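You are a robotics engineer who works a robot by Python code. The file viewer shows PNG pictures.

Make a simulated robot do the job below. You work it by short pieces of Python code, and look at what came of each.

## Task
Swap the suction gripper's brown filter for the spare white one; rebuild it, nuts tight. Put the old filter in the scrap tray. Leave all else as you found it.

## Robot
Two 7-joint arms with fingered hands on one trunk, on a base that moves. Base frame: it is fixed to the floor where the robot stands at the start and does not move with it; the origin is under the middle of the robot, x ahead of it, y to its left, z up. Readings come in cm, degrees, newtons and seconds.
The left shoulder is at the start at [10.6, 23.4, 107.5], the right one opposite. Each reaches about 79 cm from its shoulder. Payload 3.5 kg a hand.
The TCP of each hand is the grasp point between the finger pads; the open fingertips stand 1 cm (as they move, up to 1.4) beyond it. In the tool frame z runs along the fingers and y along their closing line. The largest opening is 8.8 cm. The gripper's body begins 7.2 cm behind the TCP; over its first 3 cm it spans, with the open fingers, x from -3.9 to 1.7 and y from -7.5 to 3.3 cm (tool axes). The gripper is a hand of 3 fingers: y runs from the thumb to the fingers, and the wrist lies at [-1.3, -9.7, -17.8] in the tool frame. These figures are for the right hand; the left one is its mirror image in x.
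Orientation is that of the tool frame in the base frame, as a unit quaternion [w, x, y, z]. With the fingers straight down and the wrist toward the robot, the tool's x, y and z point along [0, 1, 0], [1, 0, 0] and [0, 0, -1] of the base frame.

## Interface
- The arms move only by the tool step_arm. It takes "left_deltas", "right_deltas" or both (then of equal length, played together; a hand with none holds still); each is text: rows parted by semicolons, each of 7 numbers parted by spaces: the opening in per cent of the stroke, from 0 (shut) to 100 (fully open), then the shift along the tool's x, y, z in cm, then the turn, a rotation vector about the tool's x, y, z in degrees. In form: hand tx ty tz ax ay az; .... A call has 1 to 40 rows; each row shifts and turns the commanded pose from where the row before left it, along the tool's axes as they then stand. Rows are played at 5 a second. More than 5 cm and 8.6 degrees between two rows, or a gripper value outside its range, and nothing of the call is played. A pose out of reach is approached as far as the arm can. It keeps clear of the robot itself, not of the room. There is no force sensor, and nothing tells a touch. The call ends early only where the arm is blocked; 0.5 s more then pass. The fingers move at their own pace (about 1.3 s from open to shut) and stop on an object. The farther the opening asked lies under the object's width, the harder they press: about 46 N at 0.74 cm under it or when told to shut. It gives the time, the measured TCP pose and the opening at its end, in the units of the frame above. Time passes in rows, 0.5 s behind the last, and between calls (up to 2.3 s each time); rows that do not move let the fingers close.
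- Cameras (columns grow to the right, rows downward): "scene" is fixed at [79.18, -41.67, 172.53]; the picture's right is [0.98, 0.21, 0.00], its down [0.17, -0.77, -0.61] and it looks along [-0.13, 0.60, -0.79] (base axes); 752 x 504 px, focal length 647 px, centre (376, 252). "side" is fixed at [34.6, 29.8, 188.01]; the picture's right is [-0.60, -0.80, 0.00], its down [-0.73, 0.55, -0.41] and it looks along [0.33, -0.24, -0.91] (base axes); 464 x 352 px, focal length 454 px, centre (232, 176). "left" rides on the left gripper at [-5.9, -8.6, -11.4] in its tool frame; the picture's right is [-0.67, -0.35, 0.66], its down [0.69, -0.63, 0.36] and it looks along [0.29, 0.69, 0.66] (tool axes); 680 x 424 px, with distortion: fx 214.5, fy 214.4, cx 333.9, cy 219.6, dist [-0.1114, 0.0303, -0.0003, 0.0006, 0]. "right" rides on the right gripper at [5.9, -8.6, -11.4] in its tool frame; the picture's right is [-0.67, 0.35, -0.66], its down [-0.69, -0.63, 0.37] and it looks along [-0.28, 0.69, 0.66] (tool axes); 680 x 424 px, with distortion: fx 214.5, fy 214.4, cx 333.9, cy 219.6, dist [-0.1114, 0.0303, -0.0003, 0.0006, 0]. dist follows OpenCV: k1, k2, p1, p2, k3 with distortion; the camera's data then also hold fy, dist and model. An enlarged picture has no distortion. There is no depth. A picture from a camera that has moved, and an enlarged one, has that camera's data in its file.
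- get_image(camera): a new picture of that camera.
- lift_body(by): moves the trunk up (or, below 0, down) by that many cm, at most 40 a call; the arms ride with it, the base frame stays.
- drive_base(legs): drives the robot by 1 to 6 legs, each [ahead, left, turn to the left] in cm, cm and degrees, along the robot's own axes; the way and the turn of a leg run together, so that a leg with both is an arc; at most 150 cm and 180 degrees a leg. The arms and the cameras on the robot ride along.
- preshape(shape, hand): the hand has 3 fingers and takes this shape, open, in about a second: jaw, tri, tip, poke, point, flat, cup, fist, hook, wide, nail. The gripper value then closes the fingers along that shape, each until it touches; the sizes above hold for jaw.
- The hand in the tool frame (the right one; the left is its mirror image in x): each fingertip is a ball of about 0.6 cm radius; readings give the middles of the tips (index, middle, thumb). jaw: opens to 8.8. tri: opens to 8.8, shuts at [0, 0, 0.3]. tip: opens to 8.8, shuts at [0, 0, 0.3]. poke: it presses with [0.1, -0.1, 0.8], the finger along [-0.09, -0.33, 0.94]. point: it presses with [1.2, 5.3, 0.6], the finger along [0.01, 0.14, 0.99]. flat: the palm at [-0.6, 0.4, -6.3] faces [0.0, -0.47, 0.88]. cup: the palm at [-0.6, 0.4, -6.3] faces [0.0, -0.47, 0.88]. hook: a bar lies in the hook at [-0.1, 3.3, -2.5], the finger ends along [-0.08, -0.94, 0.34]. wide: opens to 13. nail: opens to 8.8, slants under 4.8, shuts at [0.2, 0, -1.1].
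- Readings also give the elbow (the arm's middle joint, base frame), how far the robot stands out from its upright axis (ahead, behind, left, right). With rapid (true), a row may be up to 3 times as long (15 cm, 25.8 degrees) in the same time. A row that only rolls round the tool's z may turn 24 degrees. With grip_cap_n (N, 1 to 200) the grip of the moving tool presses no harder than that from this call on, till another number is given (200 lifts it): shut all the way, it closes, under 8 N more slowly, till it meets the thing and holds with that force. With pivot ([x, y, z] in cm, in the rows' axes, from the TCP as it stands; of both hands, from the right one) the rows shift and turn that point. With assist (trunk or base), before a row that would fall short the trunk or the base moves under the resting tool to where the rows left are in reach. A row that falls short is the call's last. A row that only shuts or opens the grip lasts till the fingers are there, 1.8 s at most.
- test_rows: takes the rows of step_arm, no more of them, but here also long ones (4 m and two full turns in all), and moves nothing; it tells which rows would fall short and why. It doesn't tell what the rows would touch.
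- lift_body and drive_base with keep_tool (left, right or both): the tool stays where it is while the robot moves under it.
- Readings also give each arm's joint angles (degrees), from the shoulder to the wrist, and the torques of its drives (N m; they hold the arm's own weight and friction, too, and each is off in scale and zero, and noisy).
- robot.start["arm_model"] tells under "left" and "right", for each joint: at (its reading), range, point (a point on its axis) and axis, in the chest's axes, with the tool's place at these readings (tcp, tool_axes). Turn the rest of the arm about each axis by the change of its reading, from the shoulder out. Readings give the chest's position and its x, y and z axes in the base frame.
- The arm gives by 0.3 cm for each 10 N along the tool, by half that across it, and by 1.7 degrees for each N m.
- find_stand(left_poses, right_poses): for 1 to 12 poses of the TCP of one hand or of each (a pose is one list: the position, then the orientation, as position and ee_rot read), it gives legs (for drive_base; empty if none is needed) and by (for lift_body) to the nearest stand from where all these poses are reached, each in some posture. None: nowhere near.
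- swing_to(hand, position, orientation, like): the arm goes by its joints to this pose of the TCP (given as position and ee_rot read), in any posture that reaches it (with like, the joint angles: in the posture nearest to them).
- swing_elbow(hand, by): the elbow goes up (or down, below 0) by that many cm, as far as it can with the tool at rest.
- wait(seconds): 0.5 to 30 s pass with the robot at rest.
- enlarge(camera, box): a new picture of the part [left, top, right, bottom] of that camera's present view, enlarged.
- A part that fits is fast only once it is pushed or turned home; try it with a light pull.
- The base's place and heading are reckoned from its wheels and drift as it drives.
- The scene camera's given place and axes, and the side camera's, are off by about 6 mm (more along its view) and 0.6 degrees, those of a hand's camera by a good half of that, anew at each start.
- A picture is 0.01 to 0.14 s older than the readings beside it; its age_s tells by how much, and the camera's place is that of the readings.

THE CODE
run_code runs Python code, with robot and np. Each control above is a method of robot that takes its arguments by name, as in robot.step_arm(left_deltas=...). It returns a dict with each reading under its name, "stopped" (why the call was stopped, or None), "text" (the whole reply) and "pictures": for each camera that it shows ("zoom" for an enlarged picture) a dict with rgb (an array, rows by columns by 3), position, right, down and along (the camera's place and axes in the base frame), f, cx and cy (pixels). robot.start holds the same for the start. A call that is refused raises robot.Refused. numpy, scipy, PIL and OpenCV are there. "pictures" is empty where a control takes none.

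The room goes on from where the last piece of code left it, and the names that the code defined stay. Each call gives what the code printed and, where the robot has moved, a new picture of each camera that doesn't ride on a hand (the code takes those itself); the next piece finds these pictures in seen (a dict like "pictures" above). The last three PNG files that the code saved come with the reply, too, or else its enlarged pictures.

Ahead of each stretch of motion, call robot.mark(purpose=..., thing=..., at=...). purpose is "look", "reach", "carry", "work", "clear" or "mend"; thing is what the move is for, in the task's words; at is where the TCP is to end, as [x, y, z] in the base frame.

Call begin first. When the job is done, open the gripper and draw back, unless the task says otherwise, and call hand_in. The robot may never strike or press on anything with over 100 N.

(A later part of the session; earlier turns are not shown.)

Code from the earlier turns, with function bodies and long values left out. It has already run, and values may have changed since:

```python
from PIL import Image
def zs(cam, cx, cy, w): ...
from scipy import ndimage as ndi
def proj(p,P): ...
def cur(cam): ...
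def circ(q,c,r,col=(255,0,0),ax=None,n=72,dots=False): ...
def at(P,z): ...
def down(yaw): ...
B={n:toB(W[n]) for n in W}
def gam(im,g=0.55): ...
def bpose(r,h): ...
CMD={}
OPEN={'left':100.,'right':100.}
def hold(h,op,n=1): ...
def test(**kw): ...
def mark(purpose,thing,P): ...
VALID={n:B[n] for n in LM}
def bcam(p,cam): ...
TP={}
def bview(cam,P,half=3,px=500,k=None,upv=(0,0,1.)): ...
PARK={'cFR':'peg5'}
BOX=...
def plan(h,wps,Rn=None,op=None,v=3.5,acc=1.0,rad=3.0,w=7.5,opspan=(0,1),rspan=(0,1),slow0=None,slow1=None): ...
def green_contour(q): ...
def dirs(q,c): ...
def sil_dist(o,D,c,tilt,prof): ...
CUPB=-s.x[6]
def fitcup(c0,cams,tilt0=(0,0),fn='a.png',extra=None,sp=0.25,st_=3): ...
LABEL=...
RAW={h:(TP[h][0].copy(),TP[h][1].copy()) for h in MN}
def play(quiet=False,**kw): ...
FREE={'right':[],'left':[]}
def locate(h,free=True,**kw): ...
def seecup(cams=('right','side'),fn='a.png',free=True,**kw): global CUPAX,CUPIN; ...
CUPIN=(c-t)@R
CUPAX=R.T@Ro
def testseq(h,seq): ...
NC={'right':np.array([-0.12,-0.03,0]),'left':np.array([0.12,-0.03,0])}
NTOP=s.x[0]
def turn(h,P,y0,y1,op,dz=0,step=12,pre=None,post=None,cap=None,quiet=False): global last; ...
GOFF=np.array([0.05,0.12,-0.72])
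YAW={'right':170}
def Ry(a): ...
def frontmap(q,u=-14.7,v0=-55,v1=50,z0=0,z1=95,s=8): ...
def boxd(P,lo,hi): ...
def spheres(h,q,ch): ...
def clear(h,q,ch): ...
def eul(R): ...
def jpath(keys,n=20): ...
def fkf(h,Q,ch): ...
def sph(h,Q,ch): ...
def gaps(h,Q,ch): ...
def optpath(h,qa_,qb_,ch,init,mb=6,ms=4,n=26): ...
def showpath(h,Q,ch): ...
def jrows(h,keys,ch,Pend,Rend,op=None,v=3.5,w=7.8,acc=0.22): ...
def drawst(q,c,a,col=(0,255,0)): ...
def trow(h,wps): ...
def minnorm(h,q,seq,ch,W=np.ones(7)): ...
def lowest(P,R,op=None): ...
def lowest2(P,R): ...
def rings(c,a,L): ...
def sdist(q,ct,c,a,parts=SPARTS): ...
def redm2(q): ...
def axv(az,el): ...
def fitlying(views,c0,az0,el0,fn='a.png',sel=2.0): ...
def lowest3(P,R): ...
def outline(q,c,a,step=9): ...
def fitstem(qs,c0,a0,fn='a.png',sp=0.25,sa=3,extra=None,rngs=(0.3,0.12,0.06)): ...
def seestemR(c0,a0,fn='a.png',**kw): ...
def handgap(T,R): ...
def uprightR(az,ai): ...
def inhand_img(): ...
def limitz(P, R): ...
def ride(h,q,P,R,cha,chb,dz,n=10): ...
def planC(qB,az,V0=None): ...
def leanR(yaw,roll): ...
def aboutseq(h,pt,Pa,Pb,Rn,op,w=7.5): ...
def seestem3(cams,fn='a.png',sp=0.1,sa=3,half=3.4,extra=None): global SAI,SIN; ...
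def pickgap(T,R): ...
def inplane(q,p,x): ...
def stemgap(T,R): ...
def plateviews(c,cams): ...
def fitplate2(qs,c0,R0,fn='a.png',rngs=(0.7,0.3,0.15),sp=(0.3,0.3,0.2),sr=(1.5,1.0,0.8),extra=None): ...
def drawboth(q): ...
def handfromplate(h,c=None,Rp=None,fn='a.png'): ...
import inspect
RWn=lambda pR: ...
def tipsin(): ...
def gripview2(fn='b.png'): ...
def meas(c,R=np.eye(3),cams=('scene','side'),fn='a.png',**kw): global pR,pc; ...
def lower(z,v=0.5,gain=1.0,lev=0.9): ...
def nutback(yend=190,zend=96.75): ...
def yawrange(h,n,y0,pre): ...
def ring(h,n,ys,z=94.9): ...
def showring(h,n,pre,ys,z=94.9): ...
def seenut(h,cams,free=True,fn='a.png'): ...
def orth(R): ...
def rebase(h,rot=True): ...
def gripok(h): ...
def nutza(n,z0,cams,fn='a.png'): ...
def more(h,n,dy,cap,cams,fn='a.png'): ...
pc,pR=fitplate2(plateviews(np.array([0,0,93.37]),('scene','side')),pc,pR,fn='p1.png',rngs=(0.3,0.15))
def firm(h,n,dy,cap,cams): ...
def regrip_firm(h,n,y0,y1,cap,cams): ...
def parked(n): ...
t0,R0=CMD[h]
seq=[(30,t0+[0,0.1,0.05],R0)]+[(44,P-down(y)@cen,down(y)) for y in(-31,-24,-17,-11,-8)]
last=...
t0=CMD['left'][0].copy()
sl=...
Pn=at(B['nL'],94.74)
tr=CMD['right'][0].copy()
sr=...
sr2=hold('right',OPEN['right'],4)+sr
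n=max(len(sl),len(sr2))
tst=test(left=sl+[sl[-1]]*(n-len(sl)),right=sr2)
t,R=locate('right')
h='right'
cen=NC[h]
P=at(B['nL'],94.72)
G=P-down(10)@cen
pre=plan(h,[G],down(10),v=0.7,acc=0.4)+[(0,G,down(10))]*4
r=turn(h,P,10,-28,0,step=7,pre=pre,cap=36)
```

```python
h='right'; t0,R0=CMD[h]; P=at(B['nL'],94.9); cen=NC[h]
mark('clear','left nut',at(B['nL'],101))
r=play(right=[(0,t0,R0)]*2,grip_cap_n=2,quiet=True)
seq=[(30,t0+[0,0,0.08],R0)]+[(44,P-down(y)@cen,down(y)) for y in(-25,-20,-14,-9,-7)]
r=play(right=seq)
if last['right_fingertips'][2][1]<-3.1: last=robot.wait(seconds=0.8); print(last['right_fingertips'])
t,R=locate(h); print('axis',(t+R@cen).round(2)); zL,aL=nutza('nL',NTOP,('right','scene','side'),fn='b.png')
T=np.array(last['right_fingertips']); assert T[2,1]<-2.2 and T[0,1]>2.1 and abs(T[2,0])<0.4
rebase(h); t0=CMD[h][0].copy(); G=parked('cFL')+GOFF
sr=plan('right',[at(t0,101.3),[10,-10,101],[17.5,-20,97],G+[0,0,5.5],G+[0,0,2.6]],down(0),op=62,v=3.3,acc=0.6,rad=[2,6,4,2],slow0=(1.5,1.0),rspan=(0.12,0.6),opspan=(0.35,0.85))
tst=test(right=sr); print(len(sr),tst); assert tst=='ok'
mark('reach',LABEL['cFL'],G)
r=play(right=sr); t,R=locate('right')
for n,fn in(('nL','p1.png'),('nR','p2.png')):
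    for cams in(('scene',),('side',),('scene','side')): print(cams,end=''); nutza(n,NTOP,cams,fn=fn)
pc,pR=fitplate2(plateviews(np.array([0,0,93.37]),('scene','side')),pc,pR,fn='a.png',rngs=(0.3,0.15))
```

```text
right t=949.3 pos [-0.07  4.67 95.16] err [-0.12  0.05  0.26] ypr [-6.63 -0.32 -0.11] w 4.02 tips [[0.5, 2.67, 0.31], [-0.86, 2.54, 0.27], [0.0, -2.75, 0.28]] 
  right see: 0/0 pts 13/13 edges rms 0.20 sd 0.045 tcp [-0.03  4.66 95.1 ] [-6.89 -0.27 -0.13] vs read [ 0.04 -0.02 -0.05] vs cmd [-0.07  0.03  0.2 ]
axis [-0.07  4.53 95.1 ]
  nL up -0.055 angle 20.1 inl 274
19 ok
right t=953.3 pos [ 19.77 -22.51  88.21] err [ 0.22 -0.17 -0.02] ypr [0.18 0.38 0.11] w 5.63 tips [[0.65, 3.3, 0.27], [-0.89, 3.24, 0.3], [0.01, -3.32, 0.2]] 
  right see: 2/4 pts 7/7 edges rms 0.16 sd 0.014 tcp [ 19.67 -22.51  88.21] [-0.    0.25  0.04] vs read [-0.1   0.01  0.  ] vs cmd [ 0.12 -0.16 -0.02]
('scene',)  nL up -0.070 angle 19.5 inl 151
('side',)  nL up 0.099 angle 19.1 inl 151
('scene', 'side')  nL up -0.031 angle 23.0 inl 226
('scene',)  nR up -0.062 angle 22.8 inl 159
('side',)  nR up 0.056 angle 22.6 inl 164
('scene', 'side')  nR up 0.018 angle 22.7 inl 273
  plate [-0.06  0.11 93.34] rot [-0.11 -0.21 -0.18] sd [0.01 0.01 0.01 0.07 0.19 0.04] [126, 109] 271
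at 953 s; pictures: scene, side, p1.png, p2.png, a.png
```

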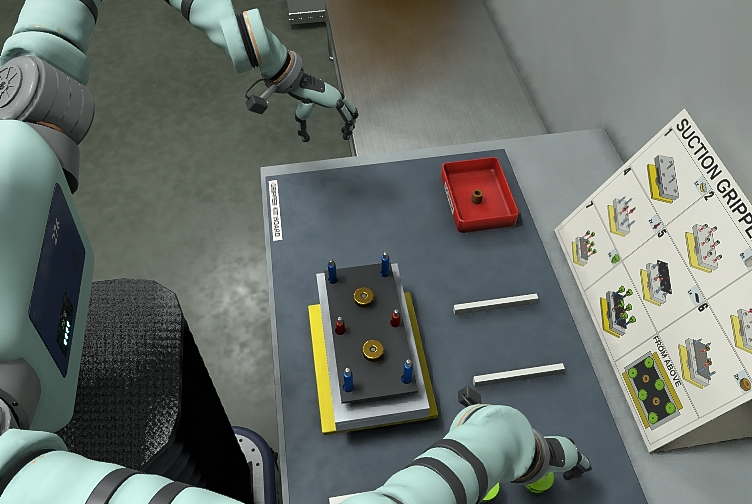

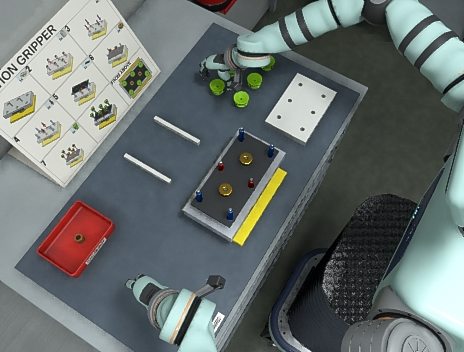

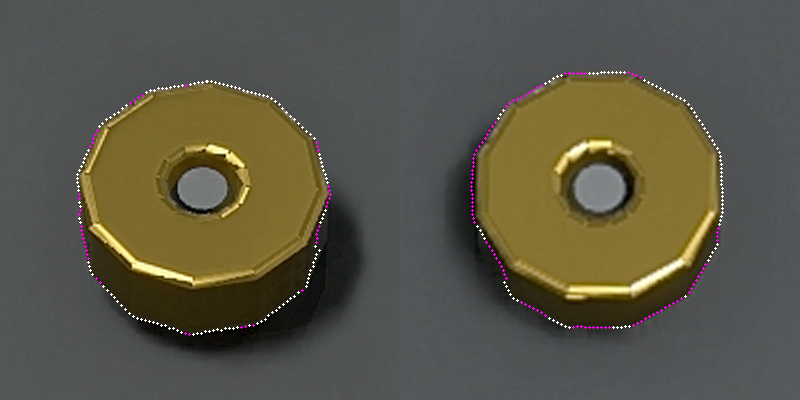

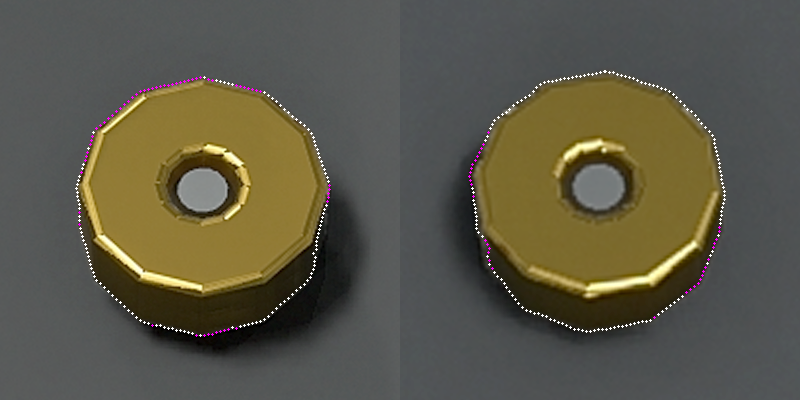

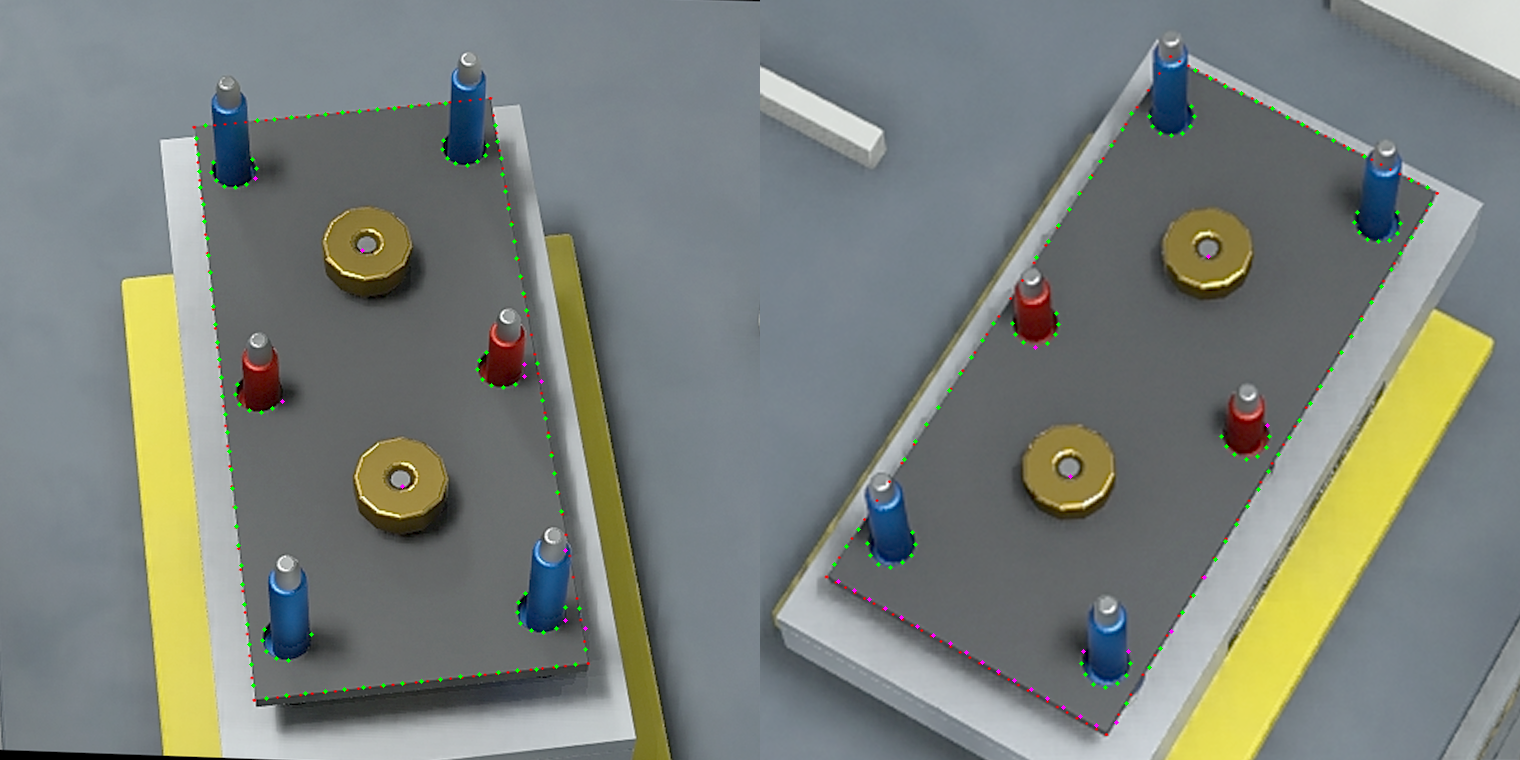

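```python
def tipfit(n,cams=('scene','side'),c0=None):
    c0=B[n]-[0,0,1.85] if c0 is None else c0; qs=[bview(cam,c0-[0,0,0.3],1.1,300) for cam in cams]; tt=np.linspace(0,2*np.pi,40,endpoint=False); U=np.stack([np.cos(tt),np.sin(tt),0*tt],1)
    gs=[ndi.gaussian_filter(np.asarray(q['rgb']).astype(np.float32).mean(2),1.5) for q in qs]
    def samp(q,g,X):
        uv=np.array([proj(q,x) for x in X]); return ndi.map_coordinates(g,[uv[:,1]-.5,uv[:,0]-.5],order=1,mode='nearest')
    out=[]
    for q,g in zip(qs,gs):
        best=None
        for dx in np.arange(-0.2,0.201,0.02):
            for dy in np.arange(-0.2,0.201,0.02):
                c=c0+[dx,dy,0]; i_=samp(q,g,c+0.19*U[::2]); m_=samp(q,g,c+0.1*U[::4]); o_=samp(q,g,c+0.32*U[::2]); sc=np.mean(np.minimum(np.abs(i_-o_),35))-2*np.std(np.concatenate([i_,m_]))
                if best is None or sc>best[0]: best=(sc,c)
        out.append(best[1])
    ims=[]
    for q,c in zip(qs,out):
        circ(q,c,0.26,dots=True,n=16); circ(q,c0,0.02,(0,255,255),dots=True,n=4); ims.append(q['rgb'])
    # rays to a common point
    A=np.zeros((3,3)); b=np.zeros(3)
    for q,c in zip(qs,out):
        d=c-q['position']; d/=np.linalg.norm(d); M=np.eye(3)-np.outer(d,d); A+=M; b+=M@c
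    X=np.linalg.solve(A,b); print(n,X.round(2),[(c-c0)[:2].round(2).tolist() for c in out]); return X,np.vstack(ims)
TIPS={}; ims=[]
for n in('cFL','cNL','cFM','cNM','cFR','cNR'):
    TIPS[n],im=tipfit(n); ims.append(im)
Image.fromarray(np.hstack(ims)).save('a.png')
st0=fitcup(parked('cFL'),('right','side'),fn='b.png'); print(CUPB)
```

```text
cFL [ 4.01  8.96 98.52] [[0.0, -0.1], [-0.02, -0.02]]
cNL [-3.97  8.95 98.49] [[0.08, -0.12], [-0.04, -0.02]]
cFM [ 4.08 -0.05 96.72] [[0.06, -0.1], [0.06, -0.02]]
cNM [-3.93  0.02 96.74] [[0.06, -0.02], [0.06, 0.04]]
cFR [ 4.08 -9.01 98.51] [[0.04, -0.06], [0.08, 0.04]]
cNR [-3.93 -8.99 98.54] [[0.06, -0.02], [0.06, 0.04]]
  cup fit: moved [ 0.03 -0.02 -0.02] tilt [-0.3 -0.2] bottom [ 19.53 -22.51  83.51] holes [True, True]
2.8205555172444052
at 953 s; pictures: a.png, b.png
```

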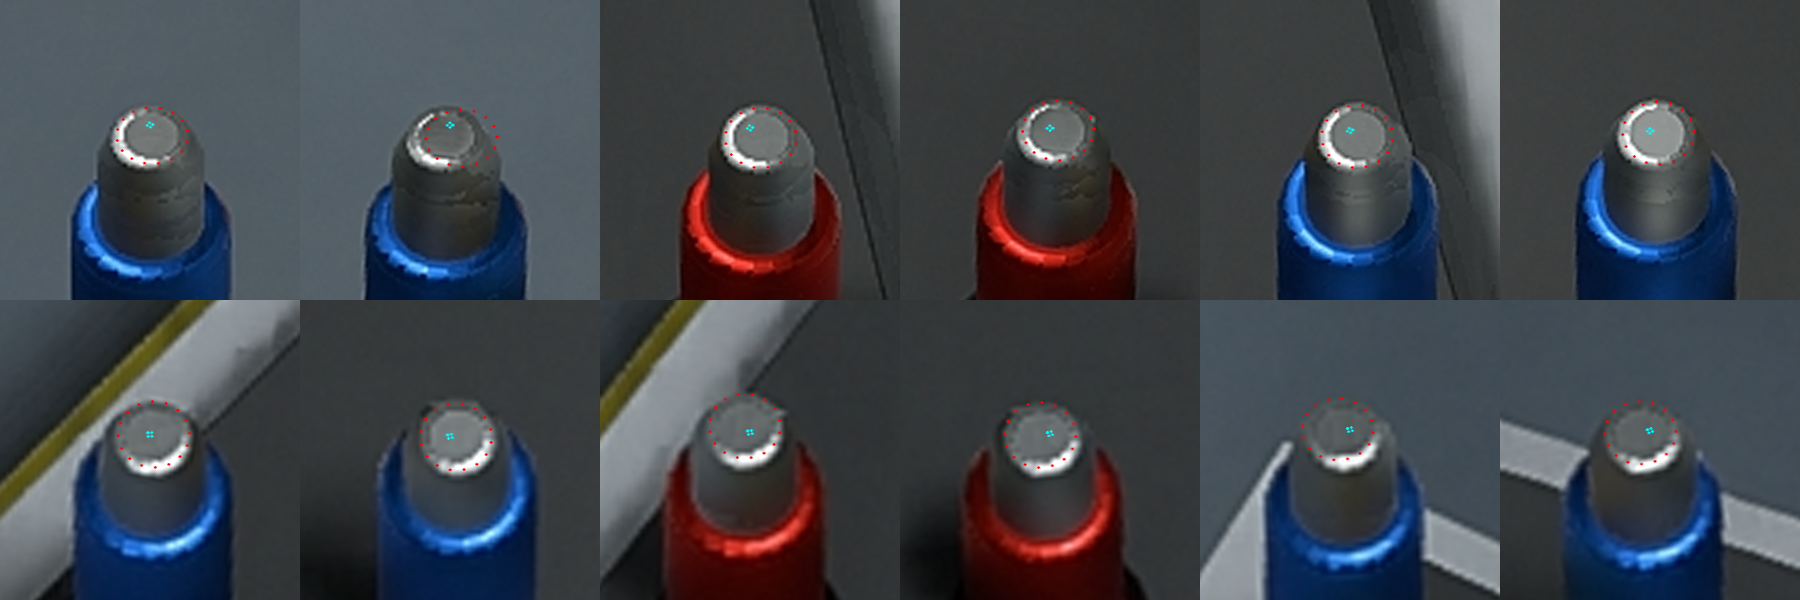

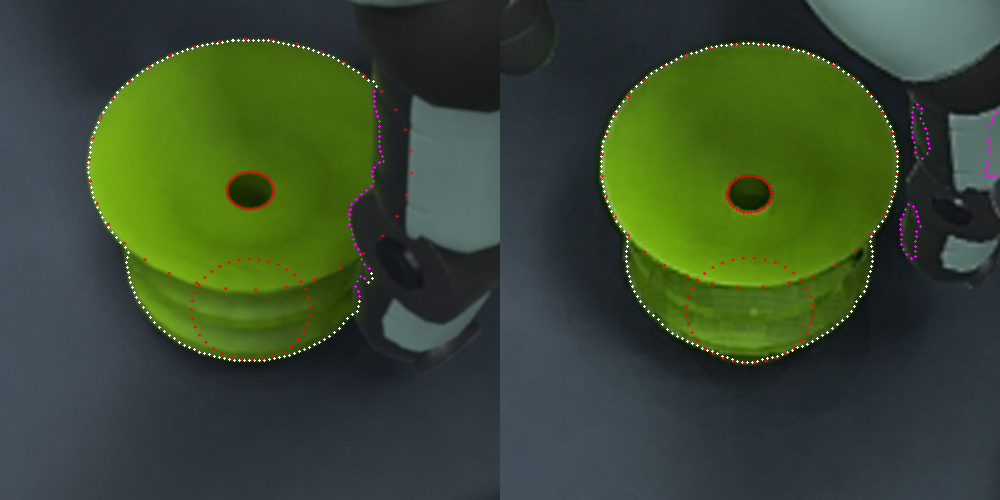

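```python
TIPS={'cFL':[4.01,8.96,98.52],'cNL':[-4.03,8.95,98.52],'cFM':[4.07,-0.04,96.73],'cNM':[-3.94,0.02,96.73],'cFR':[4.07,-9.0,98.52],'cNR':[-3.94,-8.99,98.52]}
TIPS={k:np.array(v) for k,v in TIPS.items()}
def pick_cup(n):
    global CUPIN,CUPAX
    c,Ro,bot=fitcup(parked(n),('right','side'),fn='p1.png'); c=0.5*(c+parked(n)); rebase('right'); G=c+GOFF
    assert np.linalg.norm((TP['right'][0]-G)[:2])<0.7
    mark('reach',LABEL[n],G)
    play(right=plan('right',[G+[0,0,1.2],G],down(0),v=1.3,acc=0.6,rad=0.8)+[(0,G,down(0))]*2,grip_cap_n=24)
    VALID.pop('p'+PARK[n][3],None); t,R=bpose(last,'right'); CUPIN=-down(0).T@GOFF; CUPAX=down(0).T
    assert 1.9<last['right_width']<3.3, last['right_width']
def take_cup(n,zt=103.5):
    t0=CMD['right'][0].copy(); tip=TIPS[n]; Gp=tip+[0,0,0.55+CUPB]+GOFF
    f=min(0.75,max(0.45,(-17-t0[1])/(Gp[1]-t0[1]))); m=at(t0+(Gp-t0)*f,zt)
    seq=plan('right',[t0+[0,0,7],m,at(Gp,zt),Gp],down(0),rad=[3.5,7,max(0.8,min(3,zt-Gp[2]-0.6))],v=3.6,acc=0.7,slow0=(1.2,0.6))
    tst=test(right=seq); assert tst=='ok',tst
    mark('carry',LABEL[n],B[n]+GOFF); play(right=seq)
    st=seecup(('right','side','scene')); print('  in hand',CUPIN.round(2),'foot off tip',(st[2]-tip).round(2)); return st
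pick_cup('cFL'); st=take_cup('cFL')
```

```text
cup fit: moved [ 0.02 -0.02 -0.02] tilt [-0.3 -0.2] bottom [ 19.53 -22.51  83.51] holes [True, True]
right t=956.3 pos [ 19.57 -22.31  85.7 ] err [0.01 0.05 0.08] ypr [0.18 0.22 0.14] w 2.3 tips [[0.59, 1.75, 0.24], [-0.83, 1.82, 0.31], [-0.05, -2.0, 0.21]] 
right t=960.5 pos [  4.07   9.24 101.43] err [0.01 0.16 0.26] ypr [0.02 0.22 0.14] w 0.0 tips [[0.39, -0.12, 0.23], [-1.18, 0.05, 0.25], [-0.18, 0.28, -0.07]] 
  right see: 3/4 pts 16/16 edges rms 0.64 sd 0.026 tcp [  3.97   9.3  101.43] [0.08 0.31 0.04] vs read [-0.1   0.06  0.01] vs cmd [-0.09  0.22  0.26]
  cup fit: moved [-1.03 -0.48  2.93] tilt [10.  12.5] bottom [  2.28   9.19 102.37] holes [False, False, False]
  in hand [-0.58 -1.08 -3.65] foot off tip [-1.73  0.23  3.85]
at 961 s; pictures: scene, side, p1.png, a.png
```

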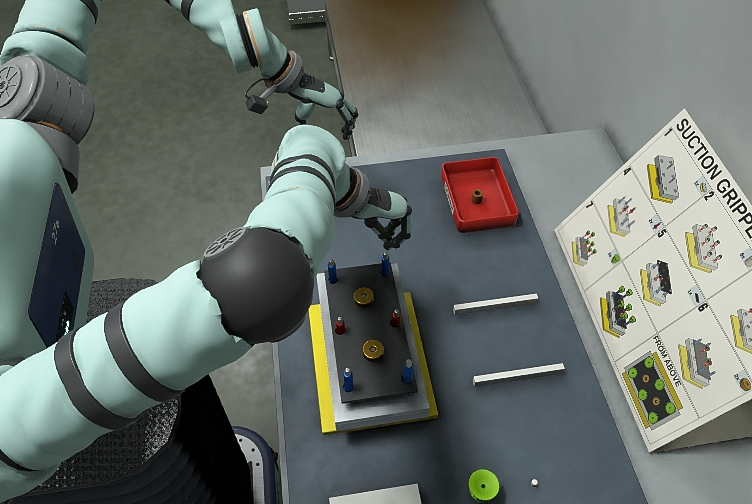

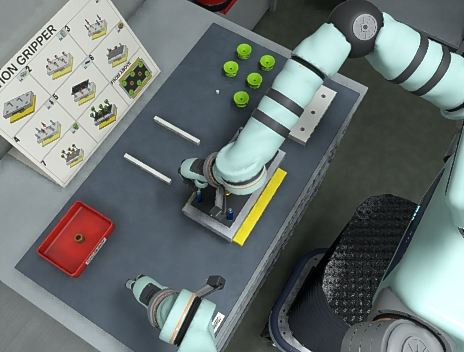

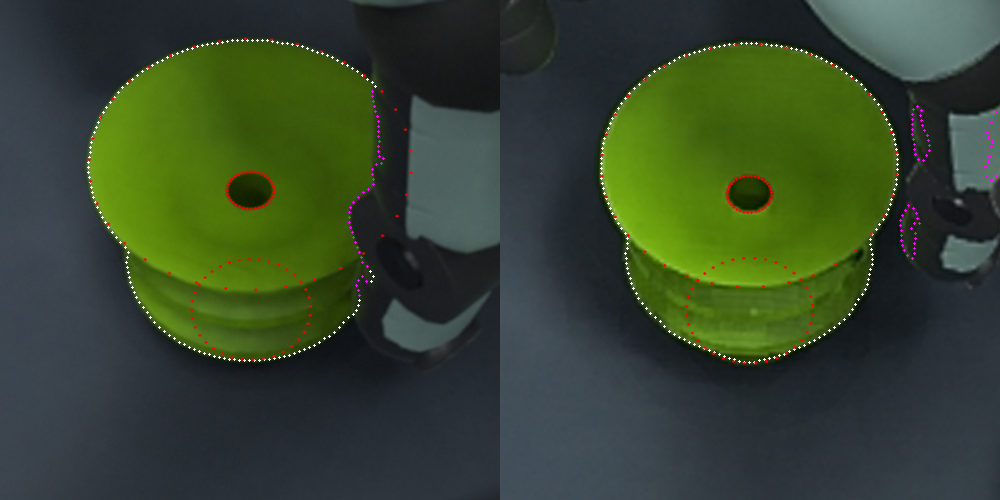

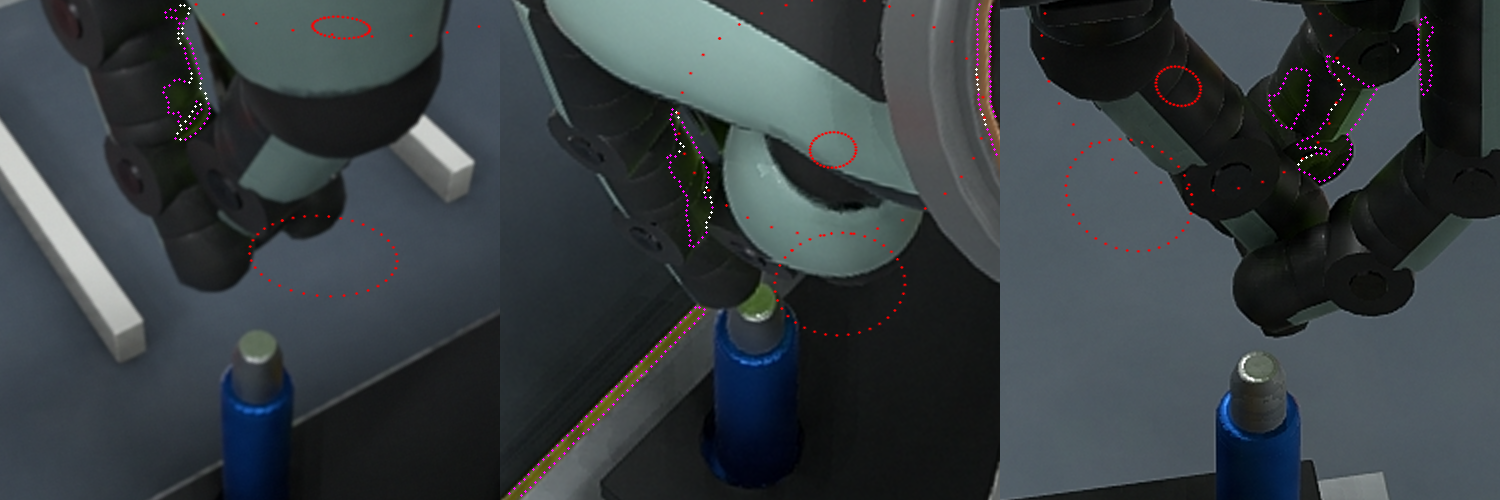

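```python
ps={cam:cur(cam) for cam in('scene','side','left','right')}
Image.fromarray(np.hstack([np.asarray(Image.fromarray(ps['scene']['rgb']).resize((1128,756))),np.asarray(Image.fromarray(ps['side']['rgb']).resize((850,645)).crop((0,0,850,756)))])).save('a.png')
Image.fromarray(gam(np.asarray(Image.fromarray(ps['right']['rgb']).resize((1360,848))),.75)).save('b.png')
Image.fromarray(gam(np.asarray(Image.fromarray(ps['left']['rgb']).resize((1360,848))),.75)).save('c.png')
for cam,p in ps.items():
    im=np.asarray(p['rgb']).astype(int); m=(im[...,1]>im[...,2]+35)&(im[...,1]>im[...,0]+12); lab,k=ndi.label(m)
    print(cam,[(int(np.mean(np.nonzero(lab==i)[1])),int(np.mean(np.nonzero(lab==i)[0])),int((lab==i).sum())) for i in range(1,k+1) if (lab==i).sum()>12])
```

```text
scene [(615, 258, 56), (621, 288, 32), (629, 292, 31), (621, 303, 26), (628, 306, 31), (624, 315, 31), (632, 319, 34), (648, 362, 87), (632, 372, 78), (658, 384, 91), (642, 394, 87), (669, 407, 99), (652, 417, 95), (483, 484, 810)]
side [(243, 50, 205), (266, 61, 205), (230, 68, 212), (140, 64, 25), (146, 72, 27), (132, 73, 26), (254, 79, 209), (123, 83, 29), (138, 82, 27), (131, 91, 26), (240, 98, 209), (75, 125, 23)]
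left [(438, 2, 50), (461, 1, 23), (447, 14, 60), (410, 36, 13), (403, 42, 14), (373, 59, 29)]
right [(359, 147, 25), (433, 333, 557), (422, 360, 954), (430, 406, 404)]
at 961 s; pictures: a.png, b.png, c.png
```

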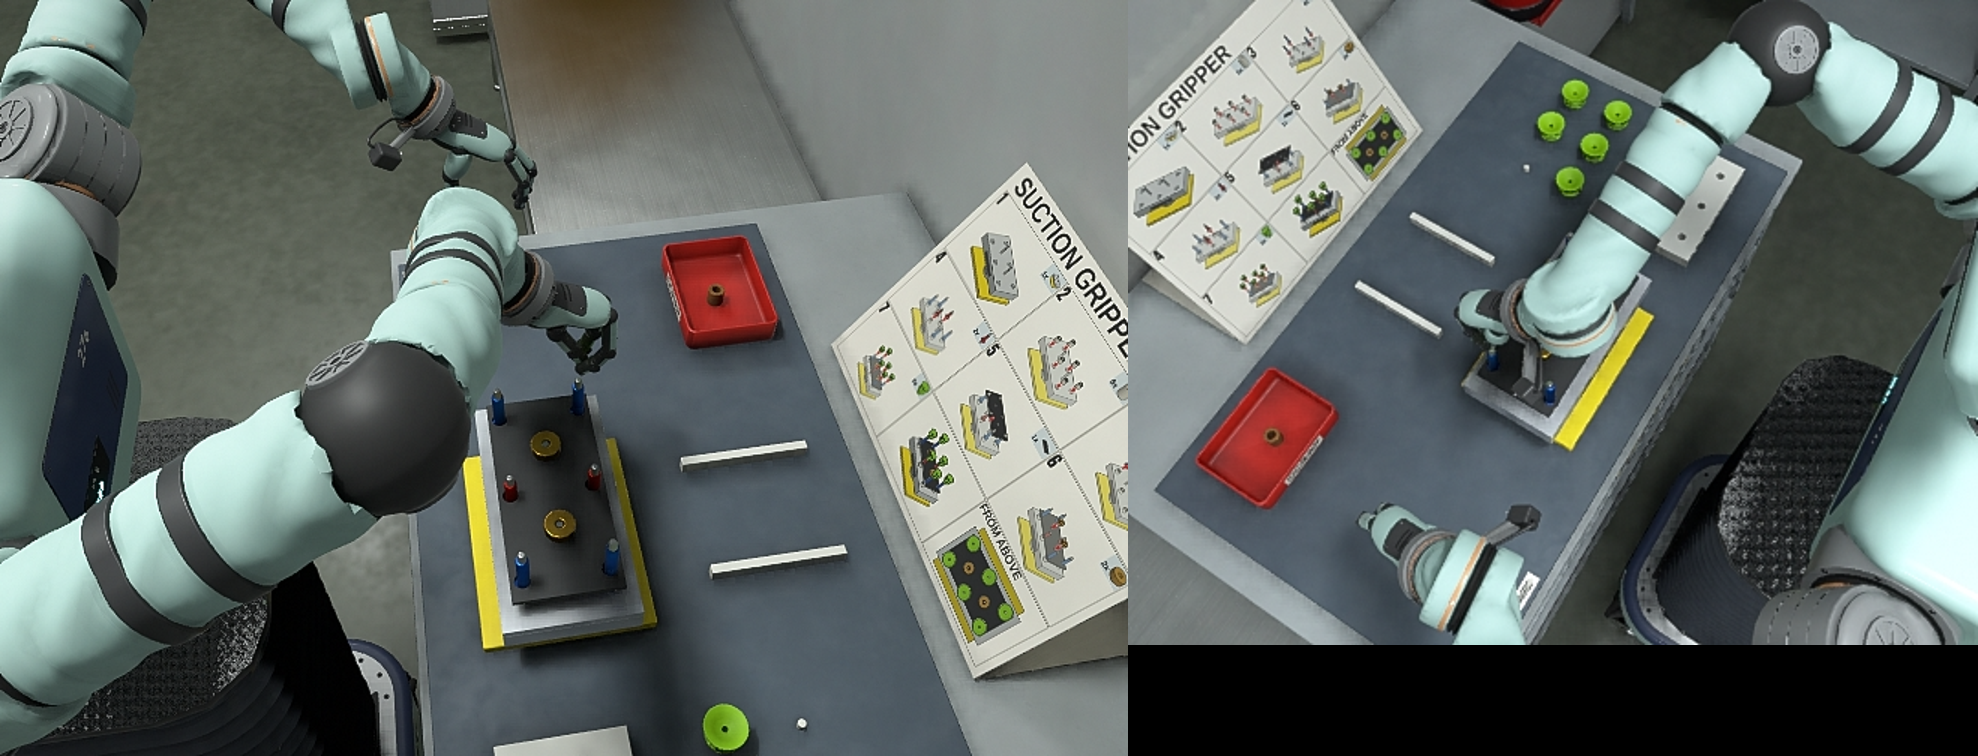

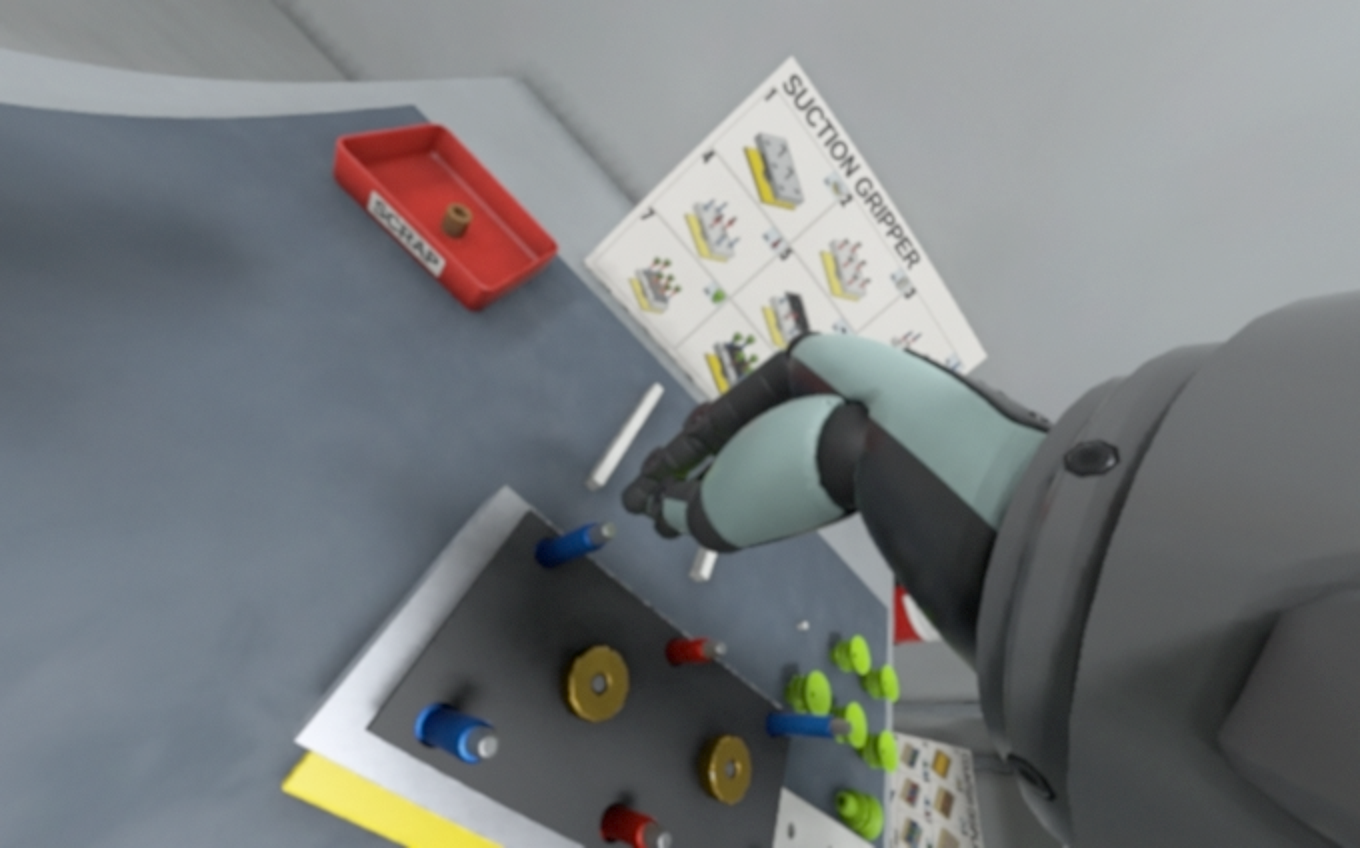

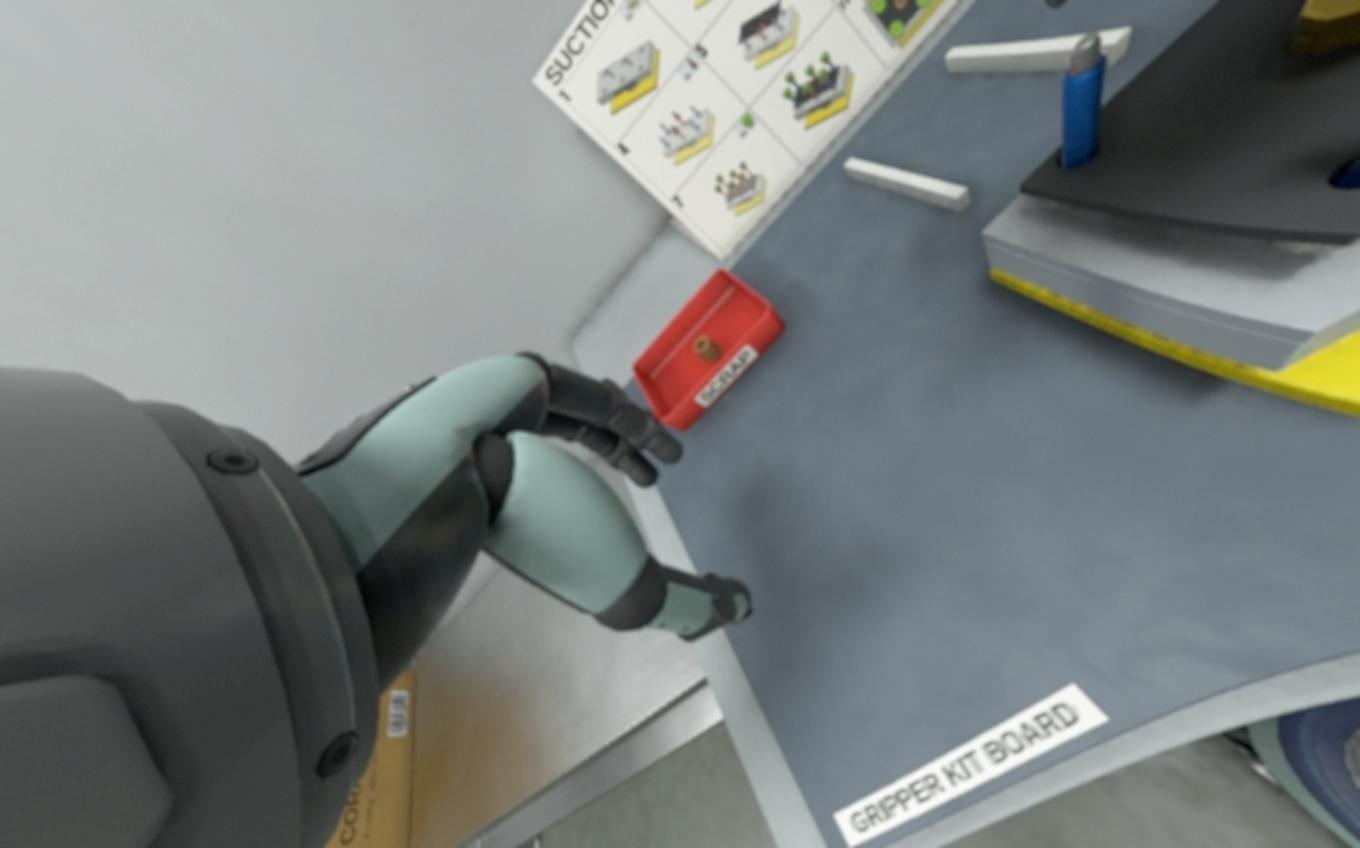

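```python
locate('right')
p=cur('right'); cb=bcam(p,'right'); q=bcam(zs('right',430,400,113),'right')
d=dirs(q,np.array([[q['rgb'].shape[1]/2,q['rgb'].shape[0]/2]]))[0]; print(q['position'],d)
im=np.asarray(q['rgb']).astype(int); m=(im[...,1]>im[...,2]+35)&(im[...,1]>im[...,0]+12); lab,k=ndi.label(m)
for i in range(1,k+1):
    ys,xs=np.nonzero(lab==i)
    if len(xs)>200:
        d=dirs(q,np.array([[xs.mean(),ys.mean()]]))[0]; print(int(xs.mean()),int(ys.mean()),len(xs),(q['position']+d*(85.2-q['position'][2])/d[2]).round(2))
Image.fromarray(q['rgb']).save('a.png'); print(BOX)
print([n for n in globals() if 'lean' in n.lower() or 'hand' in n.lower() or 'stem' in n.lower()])
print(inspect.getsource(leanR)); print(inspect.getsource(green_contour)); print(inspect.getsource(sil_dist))
```

```text
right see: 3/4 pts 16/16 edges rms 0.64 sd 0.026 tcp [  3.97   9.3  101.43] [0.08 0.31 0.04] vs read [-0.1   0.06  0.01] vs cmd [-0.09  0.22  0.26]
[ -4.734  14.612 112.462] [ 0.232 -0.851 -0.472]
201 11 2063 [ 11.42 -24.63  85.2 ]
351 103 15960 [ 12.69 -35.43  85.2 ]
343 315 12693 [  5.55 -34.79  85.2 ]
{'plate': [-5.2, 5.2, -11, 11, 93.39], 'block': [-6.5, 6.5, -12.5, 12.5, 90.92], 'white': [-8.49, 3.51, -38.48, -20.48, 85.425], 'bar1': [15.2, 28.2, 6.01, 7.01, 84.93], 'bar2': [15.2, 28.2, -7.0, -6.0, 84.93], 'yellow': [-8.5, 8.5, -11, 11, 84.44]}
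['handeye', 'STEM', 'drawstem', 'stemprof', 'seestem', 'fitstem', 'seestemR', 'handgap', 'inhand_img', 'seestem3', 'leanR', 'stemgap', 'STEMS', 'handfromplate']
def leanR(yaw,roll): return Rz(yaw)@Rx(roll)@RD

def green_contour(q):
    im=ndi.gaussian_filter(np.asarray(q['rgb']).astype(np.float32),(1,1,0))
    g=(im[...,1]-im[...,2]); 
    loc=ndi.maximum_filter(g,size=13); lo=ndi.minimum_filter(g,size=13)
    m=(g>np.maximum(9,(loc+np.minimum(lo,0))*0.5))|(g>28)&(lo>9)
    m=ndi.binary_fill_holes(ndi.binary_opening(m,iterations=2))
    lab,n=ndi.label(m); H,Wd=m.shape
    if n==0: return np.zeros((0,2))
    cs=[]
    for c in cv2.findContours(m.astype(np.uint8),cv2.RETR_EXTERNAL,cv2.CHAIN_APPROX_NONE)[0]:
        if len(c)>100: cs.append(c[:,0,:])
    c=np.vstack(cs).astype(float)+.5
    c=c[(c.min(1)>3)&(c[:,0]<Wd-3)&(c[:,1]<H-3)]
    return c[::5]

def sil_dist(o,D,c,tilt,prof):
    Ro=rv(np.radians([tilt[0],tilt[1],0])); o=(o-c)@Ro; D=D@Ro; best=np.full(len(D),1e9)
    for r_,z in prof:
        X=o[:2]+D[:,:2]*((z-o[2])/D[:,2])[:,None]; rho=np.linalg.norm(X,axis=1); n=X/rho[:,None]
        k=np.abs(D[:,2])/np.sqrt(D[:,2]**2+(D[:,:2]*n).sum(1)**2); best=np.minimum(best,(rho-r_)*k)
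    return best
at 961 s; pictures: a.png
```

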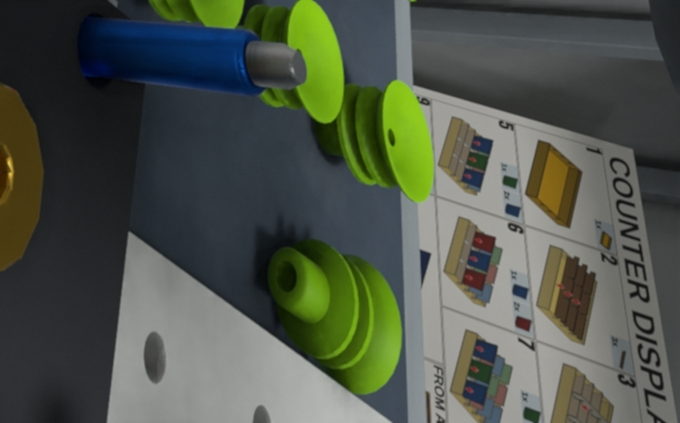

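```python
SRC={'cFL':'peg0','cNL':'peg4','cFM':'peg1','cNM':'peg5','cFR':'peg2'}; PARK=dict(SRC)
def fetch(n,wps,rad,**kw):
    G=parked(n)+GOFF
    seq=plan('right',wps+[G+[0,0,6],G+[0,0,2.6]],down(0),op=62,v=3.6,acc=0.7,rad=rad+[2.5],**kw); tst=test(right=seq); assert tst=='ok',tst
    mark('reach',LABEL[n],G); play(right=seq); locate('right')
FREE['right']=FREE['right'][-1:]; rebase('right'); t0=CMD['right'][0].copy()
fetch('cFL',[t0+[0.3,-1,1.5],[10,-11,102.5]],[1,7],opspan=(0.1,0.7))
st0=fitcup(parked('cFL'),('right','side'),fn='b.png')
ims=[]
for cam in('side','right'):
    try: q=bview(cam,[5.5,-34.8,85.2],4.5,600); ims.append(q['rgb'])
    except Exception as e: print(cam,e)
Image.fromarray(np.hstack(ims)).save('a.png')
```

```text
right t=964.0 pos [ 11.97 -22.64  88.26] err [-0.07 -0.29  0.03] ypr [0.11 0.28 0.05] w 5.34 tips [[0.53, 3.26, 0.4], [-0.98, 3.36, 0.33], [-0.06, -3.3, 0.34]] 
  right see: 2/4 pts 8/9 edges rms 0.24 sd 0.018 tcp [ 12.05 -22.58  88.23] [0.06 0.11 0.05] vs read [ 0.07  0.05 -0.03] vs cmd [ 0.01 -0.24  0.  ]
  cup fit: moved [-0.01 -0.03 -0.01] tilt [-0.9 -0.1] bottom [ 11.99 -22.54  83.52] holes [True, True]
at 964 s; pictures: scene, side, b.png, a.png
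```

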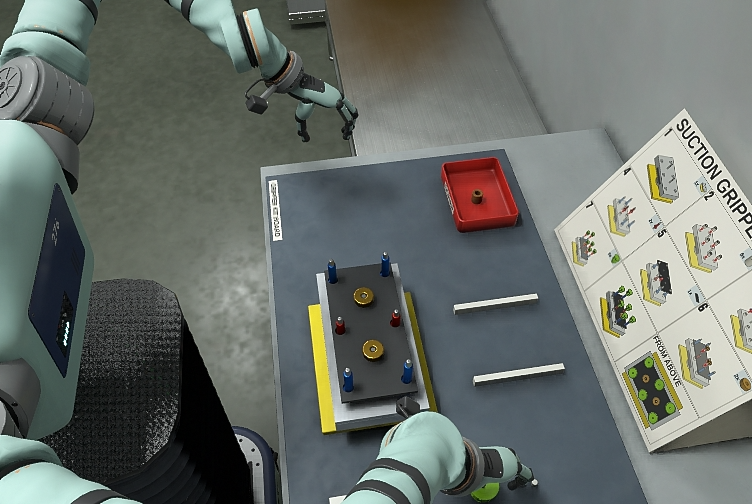

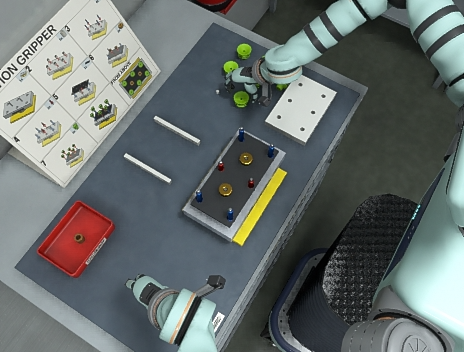

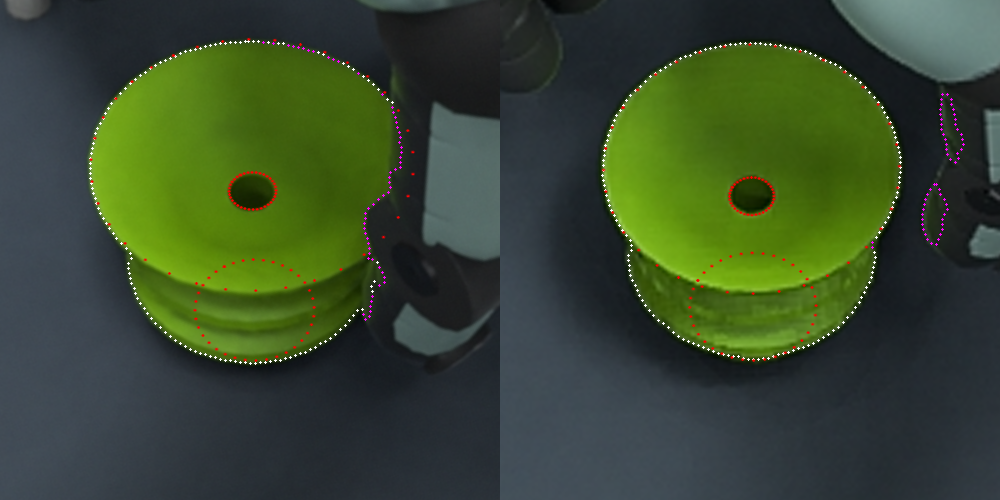

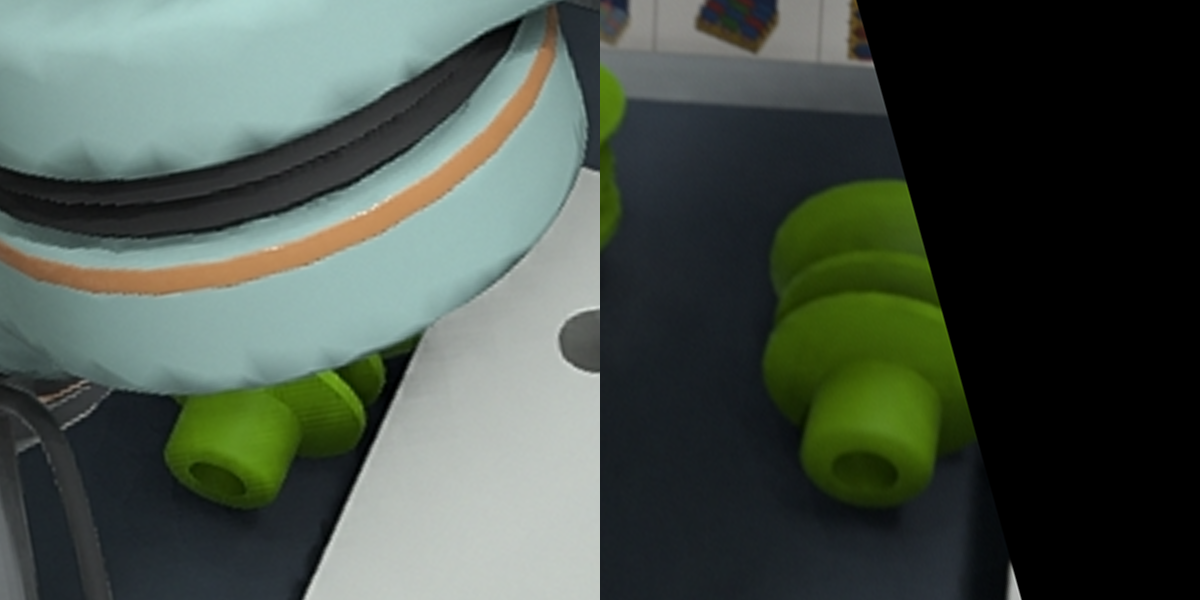

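```python
GOFF=np.array([0.03,0.09,-0.72])
def pick_cup(n,cap=6):
    global CUPIN,CUPAX
    c,Ro,bot=fitcup(parked(n),('right','side'),fn='p1.png'); rebase('right'); G=c+GOFF
    assert np.linalg.norm((TP['right'][0]-G)[:2])<0.7 and np.linalg.norm(c-parked(n))<0.2
    play(right=plan('right',[G+[0,0,1.2],G],down(0),op=54,v=1.3,acc=0.6,rad=0.8,opspan=(0.6,1))+[(0,G,down(0))]*2,grip_cap_n=cap)
    VALID.pop('p'+PARK[n][3],None); CUPIN=-down(0).T@GOFF; CUPAX=down(0).T
    assert 1.9<last['right_width']<3.5, last['right_width']
def inhand(cams=('right','side'),free=False,fn='a.png'):
    st=seecup(cams,fn=fn,free=free); ax=CUPAX[:,2]; print('  t',last['time_s'],'in hand',CUPIN.round(2),'axis',np.degrees(ax[:2]).round(1),'tips',last['right_fingertips']); return st
pick_cup('cFL'); st=inhand(fn='p2.png')
mark('carry',LABEL['cFL'],B['cFL']+GOFF)
play(right=plan('right',[CMD['right'][0]+[0,0,1.5]],v=0.5,acc=0.4)); st=inhand(free=True)
```

```text
cup fit: moved [-0.01 -0.03 -0.  ] tilt [-0.8 -0. ] bottom [ 11.98 -22.54  83.53] holes [True, True]
right t=966.6 pos [ 12.03 -22.34  85.62] err [ 0.01  0.07 -0.01] ypr [ 0.11  0.19 -0.02] w 2.63 tips [[0.45, 1.84, 0.44], [-0.99, 1.96, 0.29], [-0.04, -2.12, 0.32]] 
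  right see: 1/2 pts 8/9 edges rms 0.06 sd 0.045 tcp [ 11.93 -22.34  85.59] [0.09 0.15 0.09] vs read [-0.09 -0.   -0.03] vs cmd [-0.08  0.07 -0.03]
  cup fit: moved [ 0.04 -0.07 -0.02] tilt [-1.2 -1.6] bottom [ 12.02 -22.56  83.47] holes [True, True]
  t 966.6 in hand [-0.16  0.01 -0.7 ] axis [ 1.4 -1.7] tips [[0.45, 1.84, 0.44], [-0.99, 1.96, 0.29], [-0.04, -2.12, 0.32]]
right t=967.8 pos [ 12.05 -22.49  87.08] err [ 0.04 -0.08 -0.05] ypr [ 0.18 -0.35  0.16] w 2.54 tips [[0.51, 1.89, 0.41], [-0.99, 1.96, 0.29], [-0.06, -2.24, 0.29]] 
  right see: 2/3 pts 8/9 edges rms 0.20 sd 0.018 tcp [ 11.99 -22.42  87.06] [-0.01 -0.38  0.18] vs read [-0.07  0.06 -0.02] vs cmd [-0.03 -0.01 -0.06]
  cup fit: moved [-0.12  0.04  0.05] tilt [-2.4 -2. ] bottom [ 11.98 -22.65  85.  ] holes [True, True]
  t 967.8 in hand [-0.11 -0.11 -0.75] axis [ 2.  -2.1] tips [[0.51, 1.89, 0.41], [-0.99, 1.96, 0.29], [-0.06, -2.24, 0.29]]
at 968 s; pictures: scene, side, p1.png, p2.png, a.png
```

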